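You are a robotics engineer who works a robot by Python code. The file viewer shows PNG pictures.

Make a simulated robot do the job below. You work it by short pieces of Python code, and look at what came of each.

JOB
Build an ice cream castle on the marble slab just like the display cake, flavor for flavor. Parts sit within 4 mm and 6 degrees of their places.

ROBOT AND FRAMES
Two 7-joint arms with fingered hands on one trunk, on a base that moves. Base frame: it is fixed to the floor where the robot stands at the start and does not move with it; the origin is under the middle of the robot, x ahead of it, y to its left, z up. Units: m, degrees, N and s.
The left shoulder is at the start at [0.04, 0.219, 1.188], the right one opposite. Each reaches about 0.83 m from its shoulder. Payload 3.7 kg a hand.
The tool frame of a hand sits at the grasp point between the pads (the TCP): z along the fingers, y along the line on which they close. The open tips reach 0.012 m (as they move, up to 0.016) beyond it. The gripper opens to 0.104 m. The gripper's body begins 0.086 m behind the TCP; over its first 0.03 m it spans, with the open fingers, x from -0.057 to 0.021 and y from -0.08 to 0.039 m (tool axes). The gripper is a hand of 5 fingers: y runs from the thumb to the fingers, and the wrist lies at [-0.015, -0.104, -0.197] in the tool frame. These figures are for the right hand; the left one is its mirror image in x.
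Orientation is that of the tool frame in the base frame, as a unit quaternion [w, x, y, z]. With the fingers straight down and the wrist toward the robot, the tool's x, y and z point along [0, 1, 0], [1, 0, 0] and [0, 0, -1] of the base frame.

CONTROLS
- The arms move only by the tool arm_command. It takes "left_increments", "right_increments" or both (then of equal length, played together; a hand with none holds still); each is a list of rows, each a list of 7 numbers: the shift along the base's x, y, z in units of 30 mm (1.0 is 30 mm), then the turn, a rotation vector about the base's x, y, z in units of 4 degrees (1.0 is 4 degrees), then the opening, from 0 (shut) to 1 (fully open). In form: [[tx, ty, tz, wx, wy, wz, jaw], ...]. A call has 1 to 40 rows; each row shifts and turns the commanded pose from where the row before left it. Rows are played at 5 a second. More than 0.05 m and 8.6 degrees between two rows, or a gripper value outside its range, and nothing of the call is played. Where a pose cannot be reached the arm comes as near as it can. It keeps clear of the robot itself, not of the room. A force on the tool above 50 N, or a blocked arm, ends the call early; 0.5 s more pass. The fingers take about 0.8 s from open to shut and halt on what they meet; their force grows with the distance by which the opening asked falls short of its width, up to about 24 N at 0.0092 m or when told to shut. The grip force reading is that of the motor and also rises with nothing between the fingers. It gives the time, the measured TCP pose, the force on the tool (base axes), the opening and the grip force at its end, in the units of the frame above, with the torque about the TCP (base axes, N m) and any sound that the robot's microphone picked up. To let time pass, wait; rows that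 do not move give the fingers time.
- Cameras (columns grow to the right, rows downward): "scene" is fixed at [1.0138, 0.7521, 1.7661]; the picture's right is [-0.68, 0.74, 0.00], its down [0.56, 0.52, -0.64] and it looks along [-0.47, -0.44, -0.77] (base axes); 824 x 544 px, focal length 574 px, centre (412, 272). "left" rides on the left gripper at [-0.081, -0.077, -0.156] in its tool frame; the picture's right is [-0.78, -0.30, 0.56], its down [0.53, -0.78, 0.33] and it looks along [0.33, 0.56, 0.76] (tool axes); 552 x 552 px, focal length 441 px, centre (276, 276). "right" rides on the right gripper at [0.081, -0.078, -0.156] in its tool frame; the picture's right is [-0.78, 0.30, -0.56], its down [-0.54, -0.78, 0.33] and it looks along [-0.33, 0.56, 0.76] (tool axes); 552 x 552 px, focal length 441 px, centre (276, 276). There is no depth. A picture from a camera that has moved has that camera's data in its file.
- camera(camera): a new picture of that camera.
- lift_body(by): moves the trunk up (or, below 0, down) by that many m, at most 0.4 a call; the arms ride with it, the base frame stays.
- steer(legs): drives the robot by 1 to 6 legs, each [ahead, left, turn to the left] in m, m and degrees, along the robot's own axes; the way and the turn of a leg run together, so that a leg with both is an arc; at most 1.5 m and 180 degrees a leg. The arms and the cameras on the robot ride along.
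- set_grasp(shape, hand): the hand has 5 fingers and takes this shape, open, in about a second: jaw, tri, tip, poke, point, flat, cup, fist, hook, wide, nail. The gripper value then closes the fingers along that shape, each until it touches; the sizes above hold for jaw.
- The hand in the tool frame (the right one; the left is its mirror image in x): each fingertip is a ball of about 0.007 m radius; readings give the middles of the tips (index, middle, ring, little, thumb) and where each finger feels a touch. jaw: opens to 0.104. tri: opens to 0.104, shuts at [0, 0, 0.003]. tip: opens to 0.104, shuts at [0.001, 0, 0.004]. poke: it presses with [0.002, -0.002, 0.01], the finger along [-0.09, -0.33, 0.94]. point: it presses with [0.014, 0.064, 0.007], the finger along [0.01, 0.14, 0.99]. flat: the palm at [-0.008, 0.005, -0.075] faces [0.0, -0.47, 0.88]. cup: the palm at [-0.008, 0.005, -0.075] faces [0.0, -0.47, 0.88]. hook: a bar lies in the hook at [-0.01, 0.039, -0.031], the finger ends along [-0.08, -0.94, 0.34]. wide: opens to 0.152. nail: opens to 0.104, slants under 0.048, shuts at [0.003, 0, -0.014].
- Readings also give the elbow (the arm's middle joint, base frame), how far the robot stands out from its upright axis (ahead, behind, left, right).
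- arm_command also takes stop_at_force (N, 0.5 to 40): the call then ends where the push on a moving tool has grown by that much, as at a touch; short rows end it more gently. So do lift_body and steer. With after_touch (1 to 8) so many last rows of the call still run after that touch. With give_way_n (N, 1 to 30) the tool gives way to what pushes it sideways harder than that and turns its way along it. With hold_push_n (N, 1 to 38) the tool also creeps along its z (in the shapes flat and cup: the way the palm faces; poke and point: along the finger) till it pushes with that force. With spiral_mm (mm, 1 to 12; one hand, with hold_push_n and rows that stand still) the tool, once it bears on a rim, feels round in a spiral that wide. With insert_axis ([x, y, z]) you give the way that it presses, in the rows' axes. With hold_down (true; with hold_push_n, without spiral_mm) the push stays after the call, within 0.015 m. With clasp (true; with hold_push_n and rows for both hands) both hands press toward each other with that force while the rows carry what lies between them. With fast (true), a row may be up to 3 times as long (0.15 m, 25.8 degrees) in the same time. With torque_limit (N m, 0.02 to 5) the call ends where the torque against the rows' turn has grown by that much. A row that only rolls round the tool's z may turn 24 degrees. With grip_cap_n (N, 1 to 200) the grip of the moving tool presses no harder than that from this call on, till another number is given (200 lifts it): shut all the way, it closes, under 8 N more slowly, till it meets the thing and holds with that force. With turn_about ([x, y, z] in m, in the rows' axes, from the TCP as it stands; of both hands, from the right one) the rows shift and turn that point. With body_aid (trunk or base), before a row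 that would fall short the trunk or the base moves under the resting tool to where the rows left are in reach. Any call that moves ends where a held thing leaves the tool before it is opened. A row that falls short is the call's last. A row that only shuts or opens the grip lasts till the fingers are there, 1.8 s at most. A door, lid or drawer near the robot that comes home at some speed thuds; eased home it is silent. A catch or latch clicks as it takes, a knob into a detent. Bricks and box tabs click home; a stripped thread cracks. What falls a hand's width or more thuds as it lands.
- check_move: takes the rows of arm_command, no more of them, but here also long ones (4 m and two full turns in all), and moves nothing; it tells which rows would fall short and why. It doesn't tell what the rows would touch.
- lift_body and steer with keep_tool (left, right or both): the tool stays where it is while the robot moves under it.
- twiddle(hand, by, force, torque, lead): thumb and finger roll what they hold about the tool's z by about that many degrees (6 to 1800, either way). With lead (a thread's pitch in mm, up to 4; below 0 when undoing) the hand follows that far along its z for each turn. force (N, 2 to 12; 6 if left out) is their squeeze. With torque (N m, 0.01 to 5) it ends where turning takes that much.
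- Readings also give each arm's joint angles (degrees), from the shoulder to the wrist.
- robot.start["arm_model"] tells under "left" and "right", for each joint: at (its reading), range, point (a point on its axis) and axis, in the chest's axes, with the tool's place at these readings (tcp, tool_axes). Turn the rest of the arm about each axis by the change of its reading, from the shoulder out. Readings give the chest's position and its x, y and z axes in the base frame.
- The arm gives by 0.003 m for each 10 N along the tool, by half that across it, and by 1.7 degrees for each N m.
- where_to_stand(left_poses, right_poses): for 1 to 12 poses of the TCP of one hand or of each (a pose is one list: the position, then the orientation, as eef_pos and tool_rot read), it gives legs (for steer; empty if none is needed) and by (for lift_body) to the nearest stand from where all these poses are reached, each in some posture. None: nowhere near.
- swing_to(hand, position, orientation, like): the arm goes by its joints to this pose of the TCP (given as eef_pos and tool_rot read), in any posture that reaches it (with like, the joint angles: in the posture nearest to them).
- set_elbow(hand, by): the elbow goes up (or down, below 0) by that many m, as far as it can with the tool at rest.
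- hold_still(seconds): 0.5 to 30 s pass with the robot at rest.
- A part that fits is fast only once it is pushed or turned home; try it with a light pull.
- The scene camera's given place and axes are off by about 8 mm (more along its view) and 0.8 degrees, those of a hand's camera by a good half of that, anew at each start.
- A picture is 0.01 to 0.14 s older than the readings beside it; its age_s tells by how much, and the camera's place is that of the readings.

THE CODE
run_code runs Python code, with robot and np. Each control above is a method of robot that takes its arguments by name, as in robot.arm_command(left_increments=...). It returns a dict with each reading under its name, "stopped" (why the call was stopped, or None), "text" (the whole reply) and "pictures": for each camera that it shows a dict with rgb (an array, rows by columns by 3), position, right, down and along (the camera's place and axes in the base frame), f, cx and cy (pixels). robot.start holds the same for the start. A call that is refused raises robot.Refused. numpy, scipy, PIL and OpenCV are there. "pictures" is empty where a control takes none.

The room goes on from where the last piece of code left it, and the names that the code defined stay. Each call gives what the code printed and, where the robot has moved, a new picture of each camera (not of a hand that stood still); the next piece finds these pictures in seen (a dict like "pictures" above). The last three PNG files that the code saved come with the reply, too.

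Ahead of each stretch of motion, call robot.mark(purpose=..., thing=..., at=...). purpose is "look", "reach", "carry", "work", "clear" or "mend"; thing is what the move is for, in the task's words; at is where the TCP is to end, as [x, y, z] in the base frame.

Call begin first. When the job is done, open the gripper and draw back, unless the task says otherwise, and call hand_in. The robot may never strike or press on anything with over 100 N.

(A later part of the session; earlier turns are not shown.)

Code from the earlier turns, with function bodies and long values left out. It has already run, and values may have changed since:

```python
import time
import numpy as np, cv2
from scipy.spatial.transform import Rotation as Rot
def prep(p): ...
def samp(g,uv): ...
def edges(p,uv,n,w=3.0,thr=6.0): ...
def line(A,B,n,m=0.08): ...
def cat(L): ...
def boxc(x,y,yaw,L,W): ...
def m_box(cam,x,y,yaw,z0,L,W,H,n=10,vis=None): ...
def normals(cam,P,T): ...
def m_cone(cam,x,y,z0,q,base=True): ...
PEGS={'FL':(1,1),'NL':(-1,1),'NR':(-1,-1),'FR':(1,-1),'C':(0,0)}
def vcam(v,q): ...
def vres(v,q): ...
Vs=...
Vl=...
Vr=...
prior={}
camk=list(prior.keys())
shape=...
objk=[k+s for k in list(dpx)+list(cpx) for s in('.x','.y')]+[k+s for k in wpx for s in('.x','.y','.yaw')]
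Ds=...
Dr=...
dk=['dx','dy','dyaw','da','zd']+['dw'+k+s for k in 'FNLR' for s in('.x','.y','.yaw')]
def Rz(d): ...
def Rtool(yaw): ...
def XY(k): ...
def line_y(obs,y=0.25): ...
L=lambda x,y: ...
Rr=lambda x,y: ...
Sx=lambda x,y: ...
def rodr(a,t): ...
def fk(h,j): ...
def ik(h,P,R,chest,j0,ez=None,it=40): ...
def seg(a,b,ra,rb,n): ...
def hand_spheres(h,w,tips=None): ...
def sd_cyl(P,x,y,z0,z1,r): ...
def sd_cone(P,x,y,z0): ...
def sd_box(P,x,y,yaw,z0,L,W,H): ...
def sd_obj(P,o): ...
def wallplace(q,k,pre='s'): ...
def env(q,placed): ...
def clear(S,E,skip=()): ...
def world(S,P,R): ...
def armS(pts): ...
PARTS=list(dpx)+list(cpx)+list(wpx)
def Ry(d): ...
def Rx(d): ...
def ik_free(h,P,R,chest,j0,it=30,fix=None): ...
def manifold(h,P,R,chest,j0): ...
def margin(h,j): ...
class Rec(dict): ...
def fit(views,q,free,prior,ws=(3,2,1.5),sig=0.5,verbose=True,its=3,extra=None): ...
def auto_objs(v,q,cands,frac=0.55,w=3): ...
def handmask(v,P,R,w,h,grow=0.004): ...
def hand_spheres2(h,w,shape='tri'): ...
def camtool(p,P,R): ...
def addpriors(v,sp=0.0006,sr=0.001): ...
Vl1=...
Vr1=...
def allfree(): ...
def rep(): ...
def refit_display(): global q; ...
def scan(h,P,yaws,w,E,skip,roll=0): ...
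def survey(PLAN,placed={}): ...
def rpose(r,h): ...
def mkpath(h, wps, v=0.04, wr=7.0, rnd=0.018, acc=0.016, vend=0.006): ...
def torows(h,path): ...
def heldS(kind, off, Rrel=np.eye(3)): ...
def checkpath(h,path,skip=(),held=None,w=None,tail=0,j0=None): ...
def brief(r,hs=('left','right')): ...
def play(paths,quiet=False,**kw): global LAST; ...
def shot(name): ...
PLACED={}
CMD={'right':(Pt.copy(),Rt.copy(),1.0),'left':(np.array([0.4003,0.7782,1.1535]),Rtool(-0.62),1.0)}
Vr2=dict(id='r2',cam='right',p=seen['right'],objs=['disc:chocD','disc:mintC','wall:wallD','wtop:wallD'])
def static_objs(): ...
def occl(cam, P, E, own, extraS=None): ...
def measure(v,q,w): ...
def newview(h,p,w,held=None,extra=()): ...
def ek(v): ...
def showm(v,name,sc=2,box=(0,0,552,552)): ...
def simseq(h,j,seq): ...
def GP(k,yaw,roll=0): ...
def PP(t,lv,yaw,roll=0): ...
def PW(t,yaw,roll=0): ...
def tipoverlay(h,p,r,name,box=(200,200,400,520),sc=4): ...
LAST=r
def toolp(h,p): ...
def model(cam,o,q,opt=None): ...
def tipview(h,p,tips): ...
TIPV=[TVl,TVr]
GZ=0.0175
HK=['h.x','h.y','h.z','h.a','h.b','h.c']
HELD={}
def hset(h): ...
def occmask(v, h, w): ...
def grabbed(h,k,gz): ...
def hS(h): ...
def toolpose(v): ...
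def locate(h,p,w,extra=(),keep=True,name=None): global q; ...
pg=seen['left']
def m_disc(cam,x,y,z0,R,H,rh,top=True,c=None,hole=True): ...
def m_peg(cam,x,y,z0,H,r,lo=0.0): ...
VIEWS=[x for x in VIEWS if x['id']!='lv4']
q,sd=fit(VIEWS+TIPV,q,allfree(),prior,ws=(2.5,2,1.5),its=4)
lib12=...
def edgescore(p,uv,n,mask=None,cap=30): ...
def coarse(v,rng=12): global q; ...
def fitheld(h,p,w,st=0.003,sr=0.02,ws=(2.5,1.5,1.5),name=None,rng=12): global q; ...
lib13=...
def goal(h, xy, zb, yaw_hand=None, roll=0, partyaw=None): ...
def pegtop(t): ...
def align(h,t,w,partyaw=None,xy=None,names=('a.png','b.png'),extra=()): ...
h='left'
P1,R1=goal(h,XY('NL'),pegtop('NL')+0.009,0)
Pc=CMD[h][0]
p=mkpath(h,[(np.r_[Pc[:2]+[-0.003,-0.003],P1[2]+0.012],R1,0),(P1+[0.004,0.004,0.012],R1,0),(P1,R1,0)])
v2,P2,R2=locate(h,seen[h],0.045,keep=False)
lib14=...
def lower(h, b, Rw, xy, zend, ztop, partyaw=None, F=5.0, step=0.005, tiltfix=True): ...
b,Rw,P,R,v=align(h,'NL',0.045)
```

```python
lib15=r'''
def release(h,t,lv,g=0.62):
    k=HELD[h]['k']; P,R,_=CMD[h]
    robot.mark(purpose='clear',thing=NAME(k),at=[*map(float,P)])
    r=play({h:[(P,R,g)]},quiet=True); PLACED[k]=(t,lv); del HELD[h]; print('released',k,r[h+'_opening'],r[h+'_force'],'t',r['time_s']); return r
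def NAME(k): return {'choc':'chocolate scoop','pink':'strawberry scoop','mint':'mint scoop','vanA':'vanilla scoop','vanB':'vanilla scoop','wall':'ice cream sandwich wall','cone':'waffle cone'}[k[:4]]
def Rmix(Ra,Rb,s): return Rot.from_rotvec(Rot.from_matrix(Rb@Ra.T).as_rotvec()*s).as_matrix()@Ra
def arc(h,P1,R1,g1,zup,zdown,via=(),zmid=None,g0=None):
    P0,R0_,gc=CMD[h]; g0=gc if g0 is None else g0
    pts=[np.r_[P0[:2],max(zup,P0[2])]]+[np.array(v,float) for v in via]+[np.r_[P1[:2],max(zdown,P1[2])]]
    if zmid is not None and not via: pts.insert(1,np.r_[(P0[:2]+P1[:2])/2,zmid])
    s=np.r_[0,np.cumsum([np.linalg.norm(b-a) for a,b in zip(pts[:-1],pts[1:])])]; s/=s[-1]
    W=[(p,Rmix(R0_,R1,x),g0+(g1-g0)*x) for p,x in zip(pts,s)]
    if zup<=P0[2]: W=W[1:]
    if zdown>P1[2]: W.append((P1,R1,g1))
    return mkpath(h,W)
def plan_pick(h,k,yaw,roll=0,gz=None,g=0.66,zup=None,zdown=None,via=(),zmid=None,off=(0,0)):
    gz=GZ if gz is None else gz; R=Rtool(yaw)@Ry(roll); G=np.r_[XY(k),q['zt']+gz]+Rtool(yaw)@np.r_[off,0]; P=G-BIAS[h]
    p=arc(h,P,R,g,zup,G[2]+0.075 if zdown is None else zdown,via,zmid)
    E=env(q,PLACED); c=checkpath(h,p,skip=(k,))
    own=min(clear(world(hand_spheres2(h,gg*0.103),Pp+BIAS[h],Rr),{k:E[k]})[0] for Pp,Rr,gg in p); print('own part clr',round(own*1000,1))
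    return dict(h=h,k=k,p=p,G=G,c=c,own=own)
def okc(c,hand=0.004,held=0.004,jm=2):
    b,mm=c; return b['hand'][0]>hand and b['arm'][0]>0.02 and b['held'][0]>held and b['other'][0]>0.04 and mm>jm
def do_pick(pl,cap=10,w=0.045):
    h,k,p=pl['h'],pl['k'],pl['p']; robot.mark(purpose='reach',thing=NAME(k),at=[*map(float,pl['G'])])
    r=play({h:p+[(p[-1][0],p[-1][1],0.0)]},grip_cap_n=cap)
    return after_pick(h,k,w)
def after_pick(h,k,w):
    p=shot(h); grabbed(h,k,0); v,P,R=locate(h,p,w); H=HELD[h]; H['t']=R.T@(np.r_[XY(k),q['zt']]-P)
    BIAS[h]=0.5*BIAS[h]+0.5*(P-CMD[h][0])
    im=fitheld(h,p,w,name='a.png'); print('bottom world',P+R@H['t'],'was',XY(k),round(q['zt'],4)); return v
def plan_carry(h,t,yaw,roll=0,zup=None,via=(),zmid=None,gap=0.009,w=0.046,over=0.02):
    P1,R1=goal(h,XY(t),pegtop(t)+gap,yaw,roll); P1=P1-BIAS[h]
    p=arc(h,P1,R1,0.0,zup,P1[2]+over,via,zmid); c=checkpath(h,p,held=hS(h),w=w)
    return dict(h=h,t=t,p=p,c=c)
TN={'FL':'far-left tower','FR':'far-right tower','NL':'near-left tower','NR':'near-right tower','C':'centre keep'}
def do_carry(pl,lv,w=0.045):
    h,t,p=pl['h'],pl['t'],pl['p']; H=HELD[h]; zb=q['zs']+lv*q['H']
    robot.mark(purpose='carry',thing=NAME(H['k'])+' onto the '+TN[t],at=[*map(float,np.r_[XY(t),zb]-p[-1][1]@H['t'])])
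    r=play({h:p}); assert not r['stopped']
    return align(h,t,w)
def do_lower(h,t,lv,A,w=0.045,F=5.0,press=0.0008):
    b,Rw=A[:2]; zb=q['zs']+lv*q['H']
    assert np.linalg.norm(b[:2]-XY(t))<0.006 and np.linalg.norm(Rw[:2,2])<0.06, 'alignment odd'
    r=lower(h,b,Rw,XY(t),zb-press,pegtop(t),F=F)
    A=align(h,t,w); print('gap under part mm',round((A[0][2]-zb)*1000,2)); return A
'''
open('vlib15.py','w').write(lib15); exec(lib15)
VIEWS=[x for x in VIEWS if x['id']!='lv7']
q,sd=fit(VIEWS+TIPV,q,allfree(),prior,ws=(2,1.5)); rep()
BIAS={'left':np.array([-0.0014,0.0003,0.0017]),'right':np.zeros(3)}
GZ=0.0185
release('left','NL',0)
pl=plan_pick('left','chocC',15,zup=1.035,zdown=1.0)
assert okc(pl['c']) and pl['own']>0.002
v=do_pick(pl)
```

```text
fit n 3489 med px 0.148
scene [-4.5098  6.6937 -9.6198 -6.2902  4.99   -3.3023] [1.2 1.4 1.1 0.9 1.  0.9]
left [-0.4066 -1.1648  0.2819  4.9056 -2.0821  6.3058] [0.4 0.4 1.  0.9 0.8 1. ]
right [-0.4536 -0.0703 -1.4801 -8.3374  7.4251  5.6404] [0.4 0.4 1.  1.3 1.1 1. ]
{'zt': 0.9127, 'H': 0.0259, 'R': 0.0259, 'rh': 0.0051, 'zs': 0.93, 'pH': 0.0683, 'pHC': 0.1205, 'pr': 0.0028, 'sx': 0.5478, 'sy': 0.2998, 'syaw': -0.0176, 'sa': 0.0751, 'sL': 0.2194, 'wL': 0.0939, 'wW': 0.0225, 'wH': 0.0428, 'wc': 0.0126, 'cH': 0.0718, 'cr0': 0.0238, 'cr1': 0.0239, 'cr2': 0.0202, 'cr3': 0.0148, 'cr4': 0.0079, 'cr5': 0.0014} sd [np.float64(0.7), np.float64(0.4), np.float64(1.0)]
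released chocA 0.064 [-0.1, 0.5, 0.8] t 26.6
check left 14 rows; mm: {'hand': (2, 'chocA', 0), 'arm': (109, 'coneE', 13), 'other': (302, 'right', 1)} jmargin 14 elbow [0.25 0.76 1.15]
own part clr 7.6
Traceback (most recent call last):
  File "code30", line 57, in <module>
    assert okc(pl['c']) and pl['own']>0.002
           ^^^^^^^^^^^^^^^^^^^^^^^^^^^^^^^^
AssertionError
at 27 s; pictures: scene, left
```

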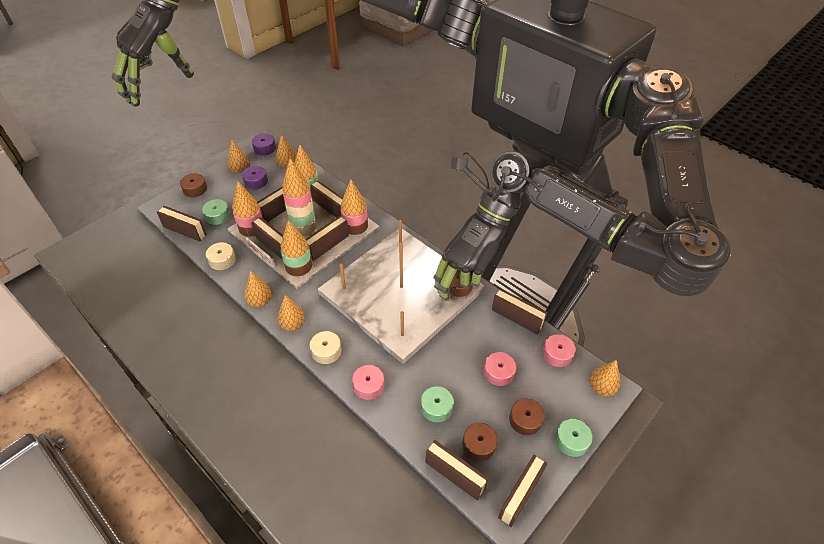

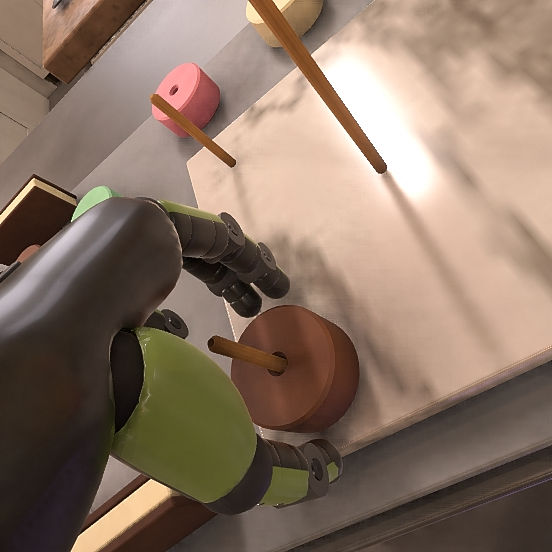

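```python
_cp=checkpath
def checkpath(h,path,**kw):
    old=CMD[h]; CMD[h]=(old[0]+BIAS[h],old[1],old[2])
    try: return _cp(h,[(P+BIAS[h],R,g) for P,R,g in path],**kw)
    finally: CMD[h]=old
pl=plan_pick('left','chocC',15,zup=1.035,zdown=1.0)
assert okc(pl['c'],hand=0.0025) and pl['own']>0.002
v=do_pick(pl)
```

```text
check left 14 rows; mm: {'hand': (3, 'chocA', 0), 'arm': (111, 'coneE', 13), 'other': (301, 'right', 1)} jmargin 14 elbow [0.25 0.76 1.15]
own part clr 7.6
left t 32.1 pos [0.6029 0.6206 0.9293] err mm [ 0.5  0.1 -0.2] rot err [-0.2  0.3 -0.2] F [0.3, -0.1, 0.0] open 0.044 grip 10.1 elb [0.25 0.77 1.15] j [74, 64, -80, 100, 51, -65, 59]
  | left_touch: [[-0.0085, 0.0242, 0.0043], [0.007, 0.0233, 0.004], -, -, [-0.0006, -0.0261, 0.0032]]
  | left joints allow a turn about the tool's z of: [130.0, -140.0]
view lv9 n 297 med 0.18 tool-cmd mm [-0.71  0.99  0.37] rot [-0.12  0.3  -0.13] tool-read [-1.2  0.9  0.5] sd [0.12 0.11 0.13 0.59 0.79 0.3 ]
held disc t mm [-1.1  -1.95 16.97] moved [-0.62 -1.2  -0.21] tilt(world xy) deg [-0.31 -0.37] n 82 med 0.16 sd [ 0.11  0.18  0.24  4.85  3.58 20.  ]
bottom world [0.6    0.6199 0.9129] was [0.601  0.6208] 0.9127
at 32 s; pictures: scene, left, a.png
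```

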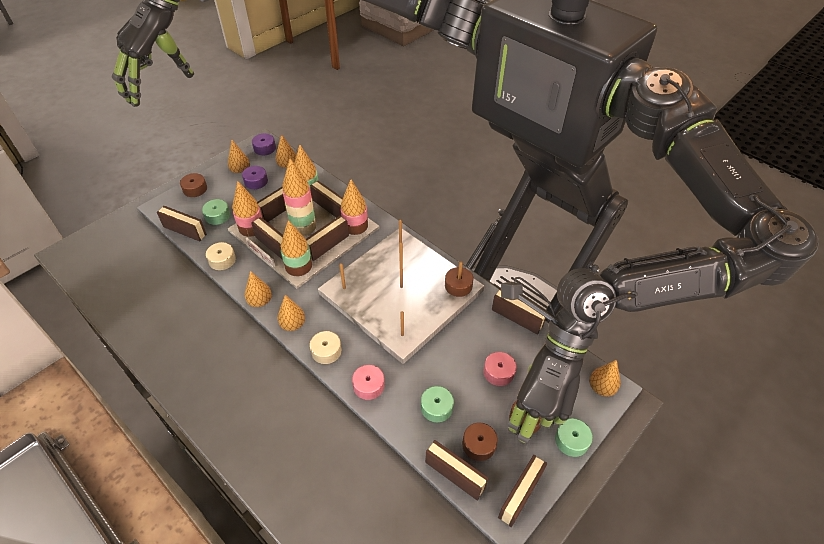

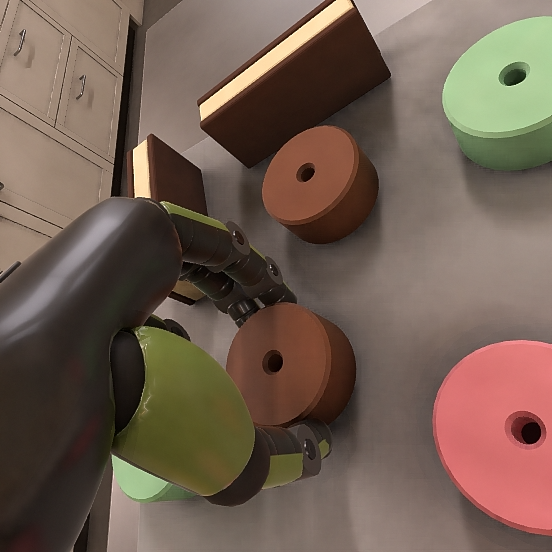

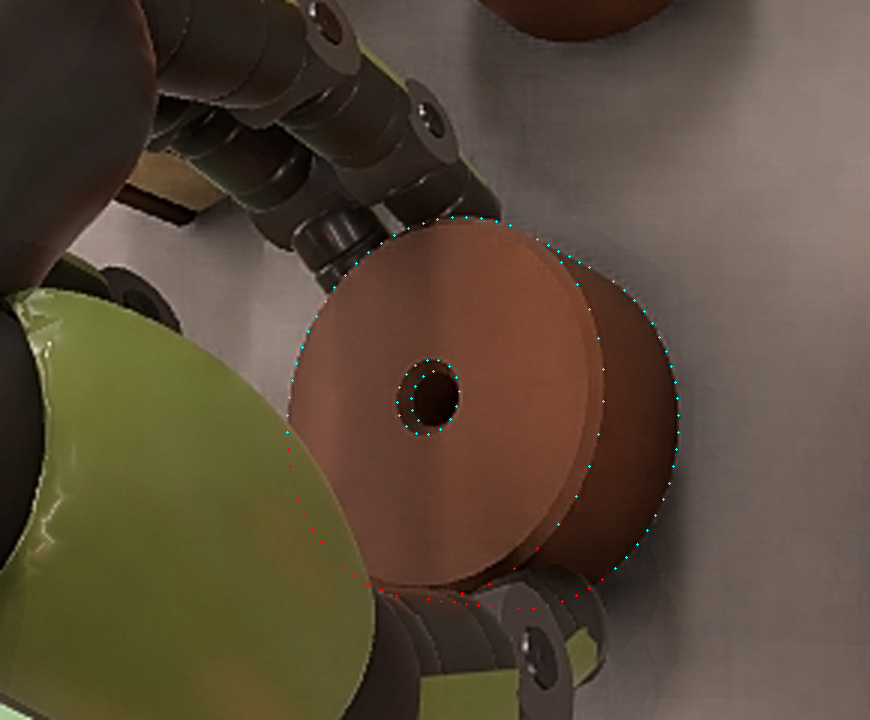

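```python
h='left'
pl=plan_carry(h,'NR',-20,zup=1.0,via=[(0.49,0.41,1.06)])
assert okc(pl['c'])
A=do_carry(pl,0)
A=do_lower(h,'NR',0,A)
```

```text
check left 16 rows; mm: {'hand': (23, 'chocB', 0), 'arm': (120, 'coneE', 0), 'held': (11, 'pegNR', 15), 'other': (214, 'right', 15)} jmargin 17 elbow [0.4  0.57 1.18]
left t 36.4 pos [0.4729 0.2257 1.0259] err mm [-1.9 -0.1  2.6] rot err [-0.1  0.1  0.2] F [-0.5, -0.4, -1.1] open 0.0427 grip 9.9 elb [0.4  0.57 1.19] j [90, 18, -82, 116, 58, -89, 77]
  | left_touch: [[-0.009, 0.0237, 0.0037], [0.0068, 0.023, 0.0043], -, -, [-0.0024, -0.0259, 0.003]]
  | left joints allow a turn about the tool's z of: [220.0, -120.0]
held disc t mm [-1.92 -1.95 17.3 ] moved [-0.82  0.    0.33] tilt(world xy) deg [0.37 0.41] n 79 med 0.14 sd [ 0.11  0.17  0.23  4.69  3.88 20.  ]
view lv10 n 88 med 0.21 tool-cmd mm [-1.42 -0.28  2.8 ] rot [-0.09  0.04  0.34] tool-read [ 0.5 -0.2  0.2] sd [0.23 0.31 0.4  1.08 1.03 0.47]
bottom [0.4708 0.2243 1.0088] off mm [-0.65 -1.74] tilt [0.42 0.51] yaw -34.66
left t 40.9 pos [0.4743 0.2278 0.9458] err mm [-1.   0.4  2.1] rot err [-0.3  0.2  0.2] F [-0.8, 0.5, 1.2] open 0.0426 grip 10.4 elb [0.4  0.57 1.14] j [82, 18, -89, 116, 46, -84, 79]
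STOPPED stopped in row 19 (left hand): the force on the tool changed by as much as was asked; the commanded pose now lies on the row's line, as far along as the tool got
  | left_touch: [[-0.0089, 0.023, 0.0041], [0.0072, 0.0224, 0.0051], -, -, [-0.0021, -0.0257, 0.003]]
  | left joints allow a turn about the tool's z of: [220.0, -110.0]
  | stopped in row 19 (left hand): the force on the tool changed by as much as was asked; the commanded pose now lies on the row's line, as far along as the tool got
held disc t mm [-1.96 -2.31 17.03] moved [-0.03 -0.36 -0.27] tilt(world xy) deg [-0.14 -0.09] n 76 med 0.13 sd [ 0.11  0.17  0.24  4.54  3.61 20.  ]
view lv11 n 83 med 0.2 tool-cmd mm [-0.58 -1.52  3.38] rot [-0.24  0.07  0.57] tool-read [ 0.5 -1.9  1.3] sd [0.18 0.29 0.44 1.21 1.12 0.62]
bottom [0.4719 0.2249 0.9301] off mm [ 0.48 -1.2 ] tilt [-0.07  0.15] yaw -34.43
gap under part mm 0.05
at 41 s; pictures: scene, left, a.png, b.png
```

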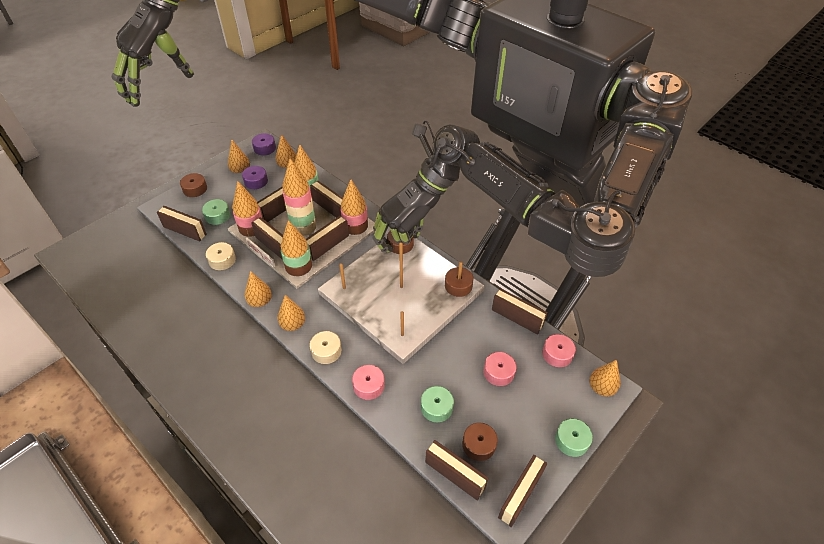

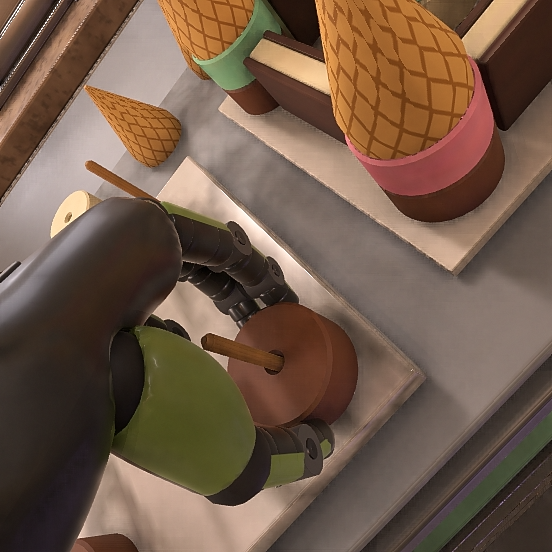

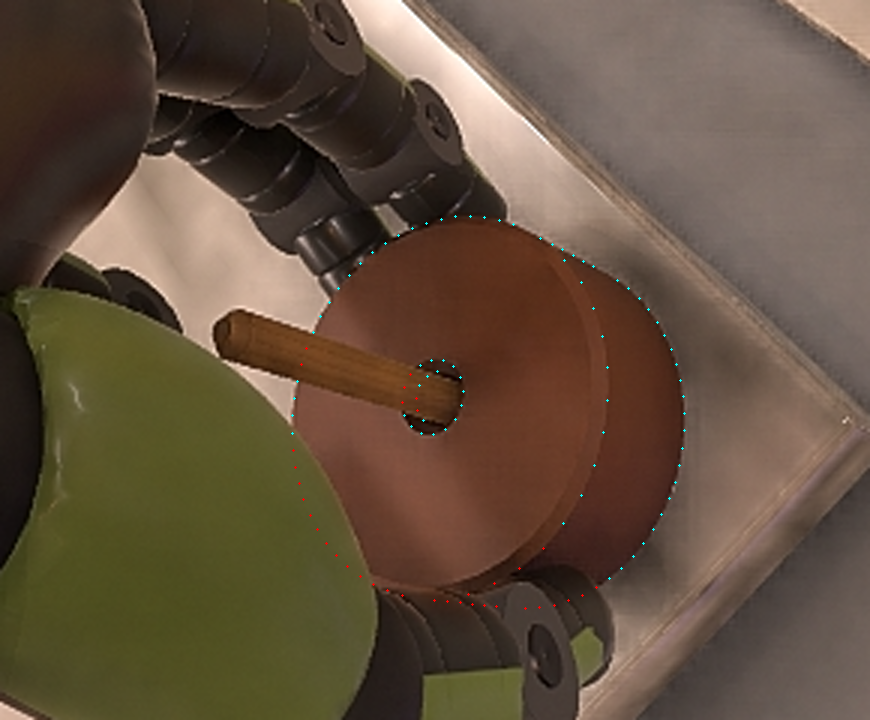

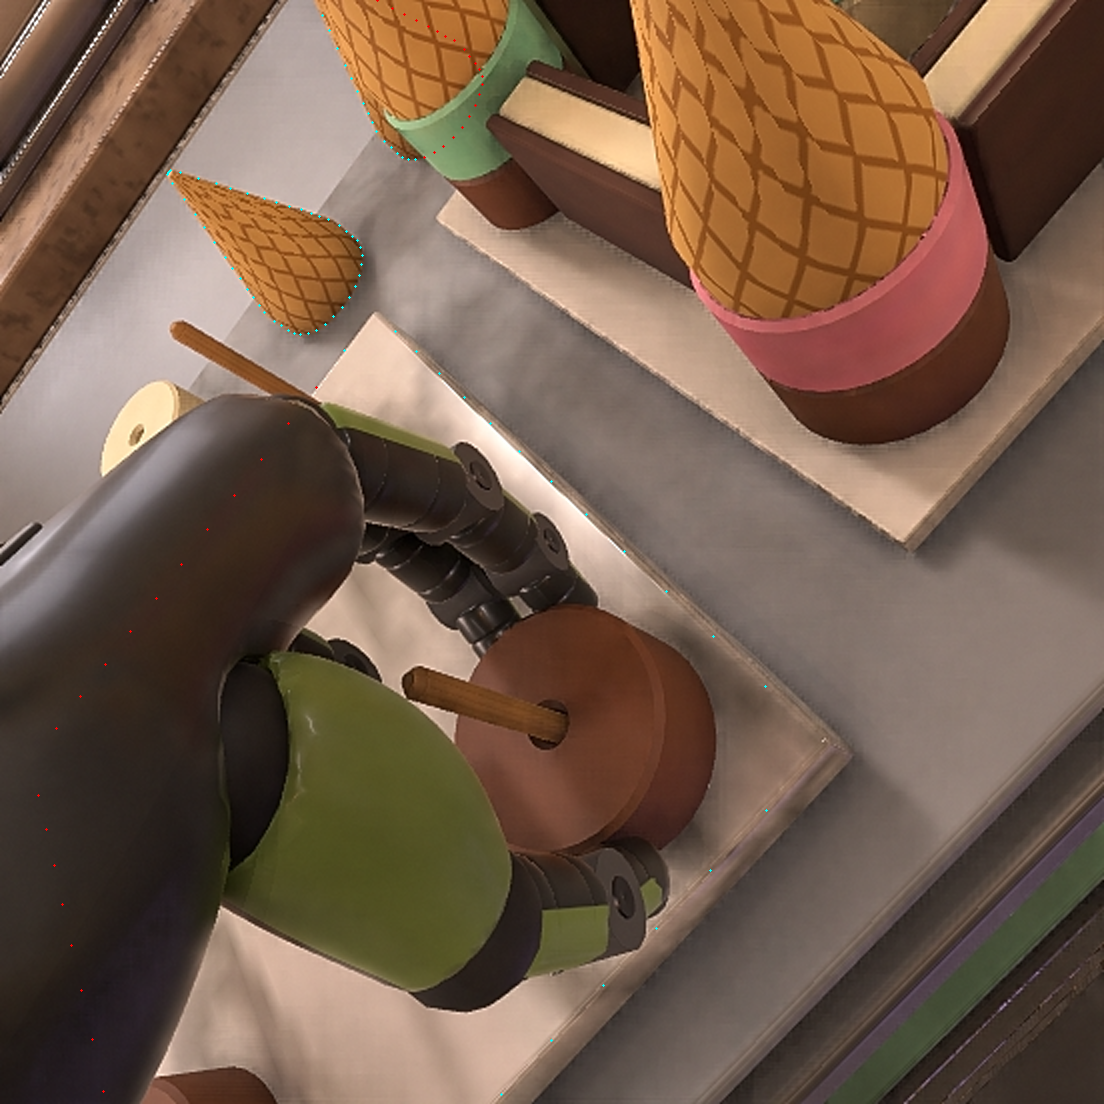

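```python
lib16=r'''
if '_model1' not in globals(): _model1=model
def model(cam,o,q,opt=None):
    a=o.split(':')
    if a[0]=='pdisc':
        n=a[1]+a[2]; return m_disc(cam,q[n+'.x'],q[n+'.y'],q['zs']+q['H']*int(a[2])+q[n+'.z'],q['R'],q['H'],q['rh'],top=len(a)>3,hole=False)
    if a[0]=='pcone':
        n=a[1]+a[2]; return m_cone(cam,q[n+'.x'],q[n+'.y'],q['zs']+q['H']*int(a[2])+q[n+'.z'],q)
    if a[0]=='pwall':
        n='W'+a[1]; D=boxc(q[n+'.x'],q[n+'.y'],q[n+'.yaw'],q['wL'],q['wc']); z0=q['zs']+q[n+'.z']; z=z0+q['wH']
        return cat([line((*D[0],z),(*D[1],z),12),line((*D[2],z),(*D[3],z),12),line((*D[1],z),(*D[2],z),4,0.2),line((*D[3],z),(*D[0],z),4,0.2),m_box(cam,q[n+'.x'],q[n+'.y'],q[n+'.yaw'],z0,q['wL'],q['wW'],q['wH'])])
    return _model1(cam,o,q)
def placed_objs():
    o=[]
    for k,t in PLACED.items():
        if not t: continue
        if k[:4]=='wall': o.append('pwall:'+t[0])
        elif k[:4]=='cone': o.append('pcone:%s:%d'%t)
        else: o.append('pdisc:%s:%d'%t+('' if any(u and u==(t[0],t[1]+1) for u in PLACED.values()) else ':t'))
    return o
if '_so' not in globals(): _so=static_objs
def static_objs():
    return _so()+placed_objs()+['dcone:'+k for k in PEGS]+['dwall:dw'+k for k in 'FNLR']+['ddisc:%s:%d'%(k,i) for k in PEGS for i in range(4 if k=='C' else 2) if (k,i)!=('C',0)]
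def owners(o,placed):
    t,nm=o.split(':')[:2]; own=['slab','dboard']
    if t in('dcone','ddisc'): return own+['d'+nm,'dc'+nm]
    if t in('pdisc','pcone','peg','pwall'): return own+['peg'+nm]+[a for a,tt in placed.items() if tt and tt[0]==nm]
    return own+[nm]
def measure(v,q,w):
    cam=vcam(v,q); v['m']={}
    for o in v['objs']:
        P,T=model(cam,o,q); uv,n=normals(cam,P,T); e,ok=edges(v['p'],uv,n,w)
        mk=v.get('hmask') if o[0]=='h' else v.get('mask')
        if mk is not None:
            H,W=mk.shape; ok&=~mk[np.clip(uv[:,1].astype(int),0,H-1),np.clip(uv[:,0].astype(int),0,W-1)]
        if v.get('E') is not None and o[0]!='h':
            oc=v.setdefault('oc',{})
            if o not in oc or len(oc[o])!=len(P): oc[o]=occl(cam,P,v['E'],owners(o,v.get('placed',{})))
            ok&=~oc[o]
        v['m'][o]=(e,n,ok)
PK=[]
def register(k,t,lv):
    if k[:4]=='wall':
        xy,yaw=wallplace(q,t); n='W'+t; q[n+'.yaw']=yaw; ks=[n+'.x',n+'.y',n+'.yaw']
    else:
        xy=XY(t); n=t+str(lv); ks=[n+'.x',n+'.y']
    q[n+'.x'],q[n+'.y']=xy; q[n+'.z']=0.0; PK.extend(a for a in ks if a not in PK)
def allfree(): return list(dict.fromkeys(camk+shape+objk+dk+PK+[v['id']+'_e'+str(i) for v in VIEWS if v['cam']!='scene' for i in range(6)]))
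def refit(ws=(2,1.5),its=2):
    global q,sd
    t=time.time(); q,sd=fit(VIEWS+TIPV,q,allfree(),prior,ws=ws,its=its); print('slab',np.round([q[k] for k in('sx','sy','zs','syaw','sa','zt')],4),'took',round(time.time()-t,1))
if '_rel' not in globals(): _rel=release
def release(h,t,lv,g=0.63):
    k=HELD[h]['k']; r=_rel(h,t,lv,g); register(k,t,lv); return r
if '_lower' not in globals(): _lower=lower
def lower(h,*a,**kw):
    r=_lower(h,*a,**kw)
    if r['stopped']:
        P,R,g=CMD[h]; CMD[h]=(np.r_[P[:2],max(P[2],r[h+'_eef_pos'][2]-max(0,BIAS[h][2])*0.5)],R,g)
    return r
'''
open('vlib16.py','w').write(lib16); exec(lib16)
P,R,g=CMD['left']; CMD['left']=(np.r_[P[:2],P[2]+0.0015],R,g)
register('chocA','NL',0)
for x in (Vs,Vl,Vr,Vl1,Vr1,Vr2,Ds,Dr): x['E']=env(q,{})
VIEWS+=[Ds,Dr]
for x in VIEWS:
    if x['id'] in('lv10','lv11'): x['objs']+=['dcone:FL','dcone:NL','ddisc:FL:0','ddisc:FL:1','ddisc:NL:0','ddisc:NL:1','dwall:dwL','dwall:dwN']
refit((3,2,1.5)); rep()
for x in VIEWS:
    if x['id'] in('lv10','lv11'): print(x['id'],toolpose(x)[0]-x['cmd'][0])
release('left','NR',0)
for yaw in(-60,-70,75): pl=plan_pick('left','chocB',yaw,zup=1.04,via=[(0.49,0.40,1.07)],zdown=1.01,g=0.64,off=(0.001,0.0015))
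```

```text
fit n 5491 med px 0.16
slab [ 0.5483  0.2998  0.9291 -0.0178  0.0751  0.9117] took 5.2
scene [-5.8769  7.0572 -9.9073 -6.834   6.0235 -2.9052] [1.  1.3 0.9 0.7 0.8 0.7]
left [-0.4016 -1.3644  0.9731  4.7627 -2.1624  7.0339] [0.4 0.4 1.  0.8 0.6 0.8]
right [-0.5702  0.0377 -0.4812 -8.0908  7.0876  5.9296] [0.4 0.4 1.  1.  0.9 1. ]
{'zt': 0.9117, 'H': 0.0259, 'R': 0.0259, 'rh': 0.0051, 'zs': 0.9291, 'pH': 0.0684, 'pHC': 0.1205, 'pr': 0.0028, 'sx': 0.5483, 'sy': 0.2998, 'syaw': -0.0178, 'sa': 0.0751, 'sL': 0.2194, 'wL': 0.0942, 'wW': 0.0225, 'wH': 0.0427, 'wc': 0.0126, 'cH': 0.0722, 'cr0': 0.024, 'cr1': 0.0241, 'cr2': 0.0204, 'cr3': 0.0149, 'cr4': 0.0081, 'cr5': 0.0014} sd [np.float64(0.7), np.float64(0.4), np.float64(1.0)]
lv10 [-0.0015 -0.0004  0.0021]
lv11 [-0.001  -0.0005  0.0037]
released chocC 0.0668 [-0.9, 0.2, -0.7] t 42.2
check left 19 rows; mm: {'hand': (5, 'chocC', 0), 'arm': (102, 'coneE', 18), 'other': (214, 'right', 2)} jmargin 21 elbow [0.35 0.66 1.13]
own part clr 5.0
check left 19 rows; mm: {'hand': (5, 'chocC', 0), 'arm': (116, 'coneE', 18), 'other': (214, 'right', 2)} jmargin 15 elbow [0.38 0.62 1.15]
own part clr 5.0
check left 21 rows; mm: {'hand': (5, 'chocC', 0), 'arm': (130, 'pegNL', 0), 'other': (213, 'right', 2)} jmargin 7 elbow [0.38 0.62 1.15]
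own part clr 5.0
at 42 s; pictures: scene, left
```

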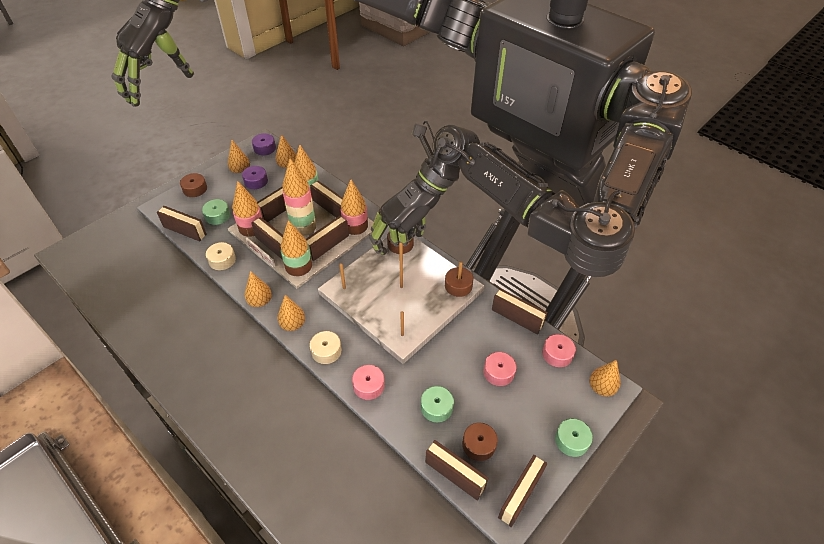

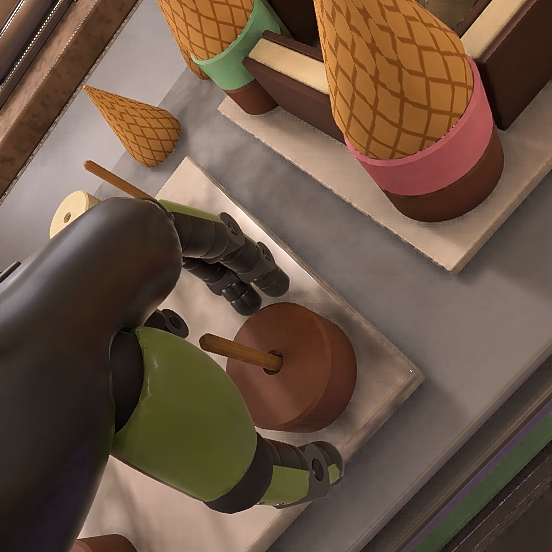

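```python
lib17=r'''
def clears(S,E,skip=()): return {k:(sd_obj(S[:,:3],o)-S[:,3]).min() for k,o in E.items() if k not in skip}
def checkpath(h,path,skip=(),held=None,w=None,tail=0,j0=None,shape='tri'):
    E=env(q,PLACED); j=np.array(LAST[h+'_joint angles'] if j0 is None else j0); ch=np.array(LAST['chest position']); mm=99; B=BIAS[h]; prev=CMD[h]
    T={'hand':{},'arm':{},'held':{},'other':{}}
    def upd(n,d,i):
        for k,x in d.items():
            if x<T[n].get(k,(9,))[0]: T[n][k]=(x,i)
    o='left' if h=='right' else 'right'; So=np.vstack([world(hand_spheres2(o,0.07),*CMD[o][:2]),armS(fk(o,LAST[o+'_joint angles'])[2]+ch)])
    for i,(P,R,g) in enumerate(path):
        j,e,pts=ik_free(h,P,R,ch,j,15); mm=min(mm,margin(h,j) if e<1 else -e)
        for f in(0.33,0.67,1.0):
            Pm=prev[0]+(P-prev[0])*f+B; Rm=Rmix(prev[1],R,f)
            Sh=world(hand_spheres2(h,w if w else g*0.103,shape),Pm,Rm); upd('hand',clears(Sh,E,skip),i)
            if held is not None and i<len(path)-tail: upd('held',clears(world(held,Pm,Rm),E,skip),i)
        upd('arm',clears(armS(pts),E),i)
        Sa=np.vstack([Sh,armS(pts)]); upd('other',{o:(np.linalg.norm(Sa[:,None,:3]-So[None,:,:3],axis=2)-Sa[:,None,3]-So[None,:,3]).min()},i); prev=(P,R,g)
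    best={}; s=''
    for n,d in T.items():
        L=sorted((x,k,i) for k,(x,i) in d.items()); best[n]=L[0] if L else (9,)
        if L: s+=' %s: '%n+','.join('%s %.0f@%d'%(k,x*1000,i) for x,k,i in L[:(3 if n=='hand' else 2 if n=='held' else 1)])+';'
    print('check',h,len(path),'rows;'+s,'jmargin',round(float(mm)),'elbow',np.round(pts[3],2),'j',np.round(j).astype(int).tolist())
    return best,mm
'''
open('vlib17.py','w').write(lib17); exec(lib17)
h='left'
pl=plan_pick(h,'chocB',-65,zup=1.04,via=[(0.49,0.40,1.07)],zdown=1.01,g=0.64,off=(0.001,0.0015))
assert okc(pl['c'],hand=0.0025) and pl['own']>0.002
assert 'every row is in reach' in robot.check_move(left_increments=torows(h,pl['p']))['text']
v=do_pick(pl)
pl=plan_carry(h,'FL',-35,zup=1.02,zmid=1.05)
assert okc(pl['c'])
A=do_carry(pl,0)
A=do_lower(h,'FL',0,A,press=0.0004)
```

```text
check left 19 rows; hand: chocC 5@0,slab 10@0,mintA 14@18; arm: coneE 106@18; other: right 214@2; jmargin 21 elbow [0.37 0.64 1.14] j [79, 33, -68, 29, 107, -78, -75]
own part clr 5.0
left t 48.8 pos [0.6861 0.5898 0.9324] err mm [-1.  -0.5  3.3] rot err [-0.   0.1  0.2] F [-0.1, -0.2, 0.0] open 0.0427 grip 9.9 elb [0.36 0.65 1.13] j [76, 35, -63, 34, 103, -78, -71]
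  | left_touch: [[-0.0071, 0.0219, 0.004], [0.0086, 0.0218, 0.0043], -, -, [0.0014, -0.0277, 0.0029]]
  | left joints allow a turn about the tool's z of: [0.0, -170.0]
view lv12 n 171 med 0.12 tool-cmd mm [-1.31 -1.16  1.43] rot [0.02 0.02 0.32] tool-read [-0.3 -0.7 -1.8] sd [0.18 0.15 0.18 0.8  1.02 0.52]
held disc t mm [-0.27 -2.58 18.92] moved [-0.29  0.44  0.02] tilt(world xy) deg [-0.16  0.02] n 79 med 0.13 sd [ 0.12  0.18  0.24  4.99  3.68 20.  ]
bottom world [0.6844 0.5913 0.9117] was [0.6845 0.5918] 0.9117
check left 12 rows; hand: wallB 17@0,mintA 20@0,pegFL 27@11; arm: coneE 112@0; held: pegFL 11@11,wallB 25@0; other: right 318@0; jmargin 29 elbow [0.36 0.66 1.17] j [84, 36, -75, 90, 73, -66, 19]
left t 52.3 pos [0.628  0.3715 1.0265] err mm [-0.3 -1.   2.4] rot err [ 0.   0.2 -0.2] F [0.1, -0.3, -1.2] open 0.0427 grip 10.0 elb [0.36 0.67 1.18] j [88, 37, -79, 90, 76, -64, 20]
  | left_touch: [[-0.0066, 0.0221, 0.0045], [0.0081, 0.0228, 0.0044], -, -, [0.0013, -0.0264, 0.0034]]
  | left joints allow a turn about the tool's z of: [90.0, -150.0]
held disc t mm [ 0.04 -2.45 19.2 ] moved [0.31 0.13 0.29] tilt(world xy) deg [-0.13 -0.15] n 73 med 0.13 sd [ 0.12  0.18  0.25  5.66  4.31 20.  ]
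view lv13 n 197 med 0.14 tool-cmd mm [ 0.07 -0.42  0.28] rot [-0.04  0.22 -0.16] tool-read [ 0.3  0.6 -2.1] sd [0.2  0.2  0.17 0.58 0.76 0.43]
bottom [0.6262 0.3735 1.0052] off mm [1.47 0.01] tilt [ 0.09 -0.11] yaw 29.84
left t 56.2 pos [0.6258 0.3718 0.9483] err mm [-1.  -0.7  0.7] rot err [ 0.2  0.2 -0.2] F [0.2, 0.3, 1.4] open 0.0418 grip 10.1 elb [0.36 0.67 1.14] j [80, 38, -81, 91, 69, -57, 21]
  | left_touch: [[-0.0073, 0.0222, 0.0038], [0.0075, 0.0235, 0.0051], -, -, [0.0016, -0.0268, 0.0028]]
  | left joints allow a turn about the tool's z of: [90.0, -150.0]
held disc t mm [ 0.1  -2.35 19.16] moved [ 0.06  0.1  -0.04] tilt(world xy) deg [0.1  0.15] n 72 med 0.14 sd [ 0.12  0.19  0.27  5.15  3.71 20.  ]
view lv14 n 209 med 0.18 tool-cmd mm [-0.97 -0.66  1.36] rot [ 0.17  0.31 -0.1 ] tool-read [-0.   0.1  0.6] sd [0.06 0.11 0.08 0.4  0.31 0.29]
bottom [0.6238 0.3733 0.9298] off mm [-0.96 -0.19] tilt [ 0.41 -0.02] yaw 29.9
gap under part mm 0.73
at 56 s; pictures: scene, left, a.png, b.png
```

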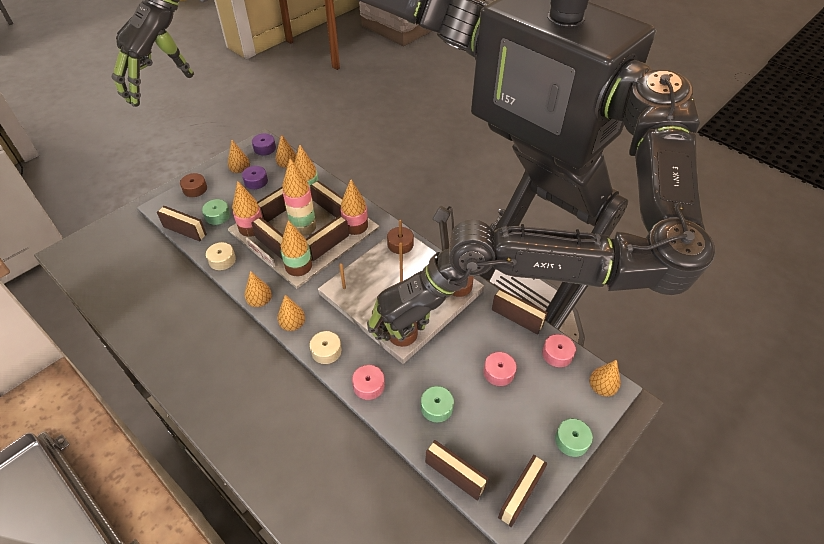

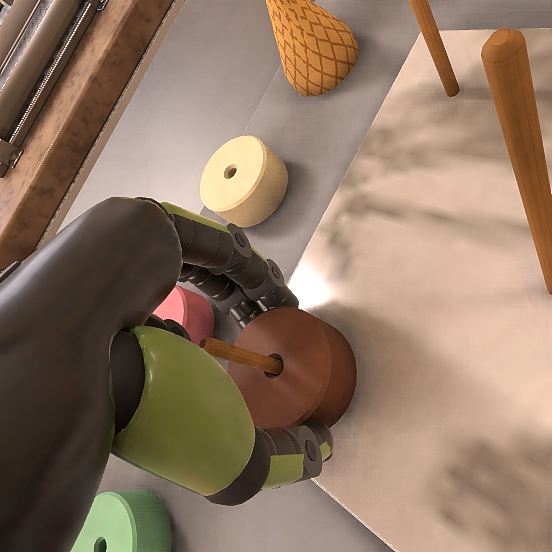

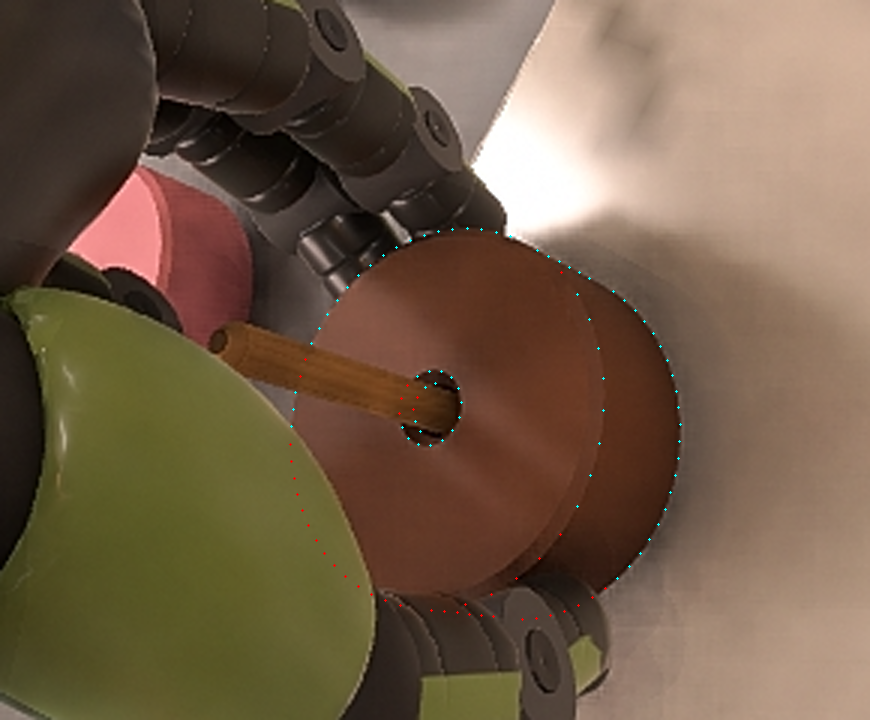

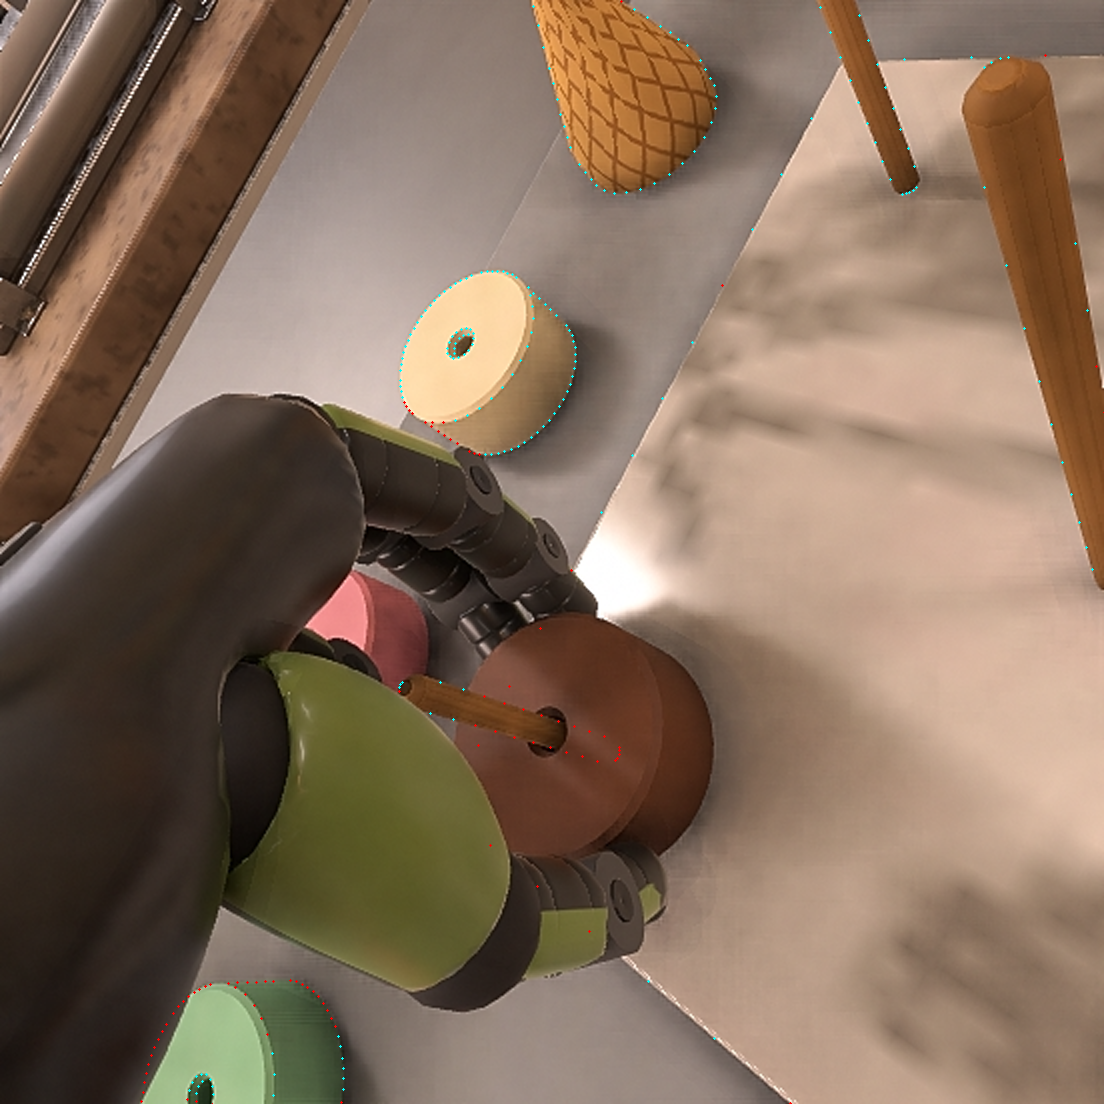

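```python
lib18=r'''
GP0={'left':np.array([-0.0003,-0.002,0.0037]),'right':np.array([0.0003,-0.001,0.0037])}
def plan_pick(h,k,yaw,roll=0,gh=0.0148,g=0.66,zup=None,zdown=None,via=(),zmid=None,gp=None):
    R=Rtool(yaw)@Ry(roll); G=np.r_[XY(k),q['zt']+gh]-R@(GP0[h] if gp is None else np.array(gp)); P=G-BIAS[h]
    p=arc(h,P,R,g,zup,G[2]+0.075 if zdown is None else zdown,via,zmid)
    E=env(q,PLACED); c=checkpath(h,p,skip=(k,)); own=9; prev=CMD[h]
    for Pp,Rr,gg in p:
        for f in(0.33,0.67,1): own=min(own,clear(world(hand_spheres2(h,gg*0.103),prev[0]+(Pp-prev[0])*f+BIAS[h],Rr),{k:E[k]})[0])
        prev=(Pp,Rr,gg)
    t=robot.check_move(**{h+'_increments':torows(h,p)})['text'].split('\n')[0]
    print('own part clr',round(own*1000,1),'|',t)
    return dict(h=h,k=k,p=p,G=G,c=c,own=own,reach='every row is in reach' in t)
def okp(pl): return okc(pl['c'],hand=0.0025) and pl['own']>0.002 and pl['reach']
def scenecheck(p=None,name=None):
    p=shot('scene') if p is None else p; out=[]
    v=dict(id='sx',cam='scene',p=p,objs=[o for o in _so() if o.split(':')[0] in('disc','cone','wall','wtop')],E=env(q,PLACED),placed=dict(PLACED))
    cam=vcam(v,q); m=np.zeros(p['rgb'].shape[:2],np.uint8); ch=np.array(LAST['chest position'])
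    for h in CMD:
        for s in np.vstack([world(hand_spheres2(h,0.07),*CMD[h][:2]),armS(fk(h,LAST[h+'_joint angles'])[2]+ch)]):
            u=cam.proj(s[:3]); cv2.circle(m,(int(u[0]),int(u[1])),int((s[3]*1.15+0.005)*cam.f/((s[:3]-cam.t)@cam.R[:,2])),1,-1)
    v['mask']=m>0; ks=[k for k in objk if k.split('.')[0] not in PLACED]
    q2,s=fit([v],q,ks,{k:(q[k],0.01) for k in ks},ws=(3,1.5),verbose=False)
    print('loose parts shift mm:',{k:round(1000*float(np.hypot(q2[k+'.x']-q[k+'.x'],q2[k+'.y']-q[k+'.y'])),1) for k in PARTS if k not in PLACED and s[k+'.x']<0.001})
'''
open('vlib18.py','w').write(lib18); exec(lib18)
h='left'
release(h,'FL',0); refit(); scenecheck()
pl=plan_pick(h,'vanA',0,roll=-27,zup=1.035,zdown=1.01)
assert okp(pl)
v=do_pick(pl)
```

```text
released chocB 0.068 [0.2, 0.4, -0.1] t 57.5
fit n 6068 med px 0.157
slab [ 0.5487  0.2999  0.9286 -0.0178  0.0751  0.9111] took 3.9
loose parts shift mm: {'pinkA': 0.2, 'mintA': 0.3, 'pinkB': 0.2, 'pinkC': 0.3, 'mintB': 0.5, 'vanA': 0.2, 'vanB': 0.2, 'mintC': 0.2, 'chocD': 0.2, 'purA': 0.3, 'purB': 0.2, 'coneA': 0.2, 'coneB': 0.0, 'coneC': 0.0, 'coneD': 0.5, 'coneE': 0.2, 'wallA': 0.5, 'wallB': 0.2, 'wallC': 0.2, 'wallD': 0.4}
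check left 14 rows; hand: chocB 5@0,slab 13@0,pegFL 13@0; arm: pegFL 57@13; other: right 318@13; jmargin 41 elbow [0.39 0.57 1.11] j [74, 18, -77, 59, 65, -45, 52]
own part clr 5.5 | every row is in reach
left t 62.2 pos [0.7358 0.2963 0.9295] err mm [1.6 1.9 1.7] rot err [ 0.2  0.1 -0.3] F [0.2, -0.1, 0.5] open 0.0449 grip 10.2 elb [0.39 0.58 1.11] j [74, 19, -76, 61, 64, -46, 53]
  | left_touch: [[-0.0089, 0.0223, 0.0038], [0.0053, 0.0225, 0.0054], -, -, [0.0005, -0.0265, 0.0034]]
  | left joints allow a turn about the tool's z of: [50.0, -60.0]
view lv15 n 32 med 0.2 tool-cmd mm [-0.68  2.02  1.93] rot [ 0.2   0.07 -0.06] tool-read [-2.3  0.2  0.3] sd [0.31 0.3  0.34 1.34 1.25 1.46]
held disc t mm [ 4.24 -2.99 17.86] moved [-0.4  -0.51 -0.7 ] tilt(world xy) deg [0.1  0.87] n 74 med 0.14 sd [ 0.11  0.18  0.27 10.33  5.98 18.07]
bottom world [0.7305 0.2922 0.9119] was [0.731  0.2922] 0.9111
at 62 s; pictures: scene, left, a.png
```

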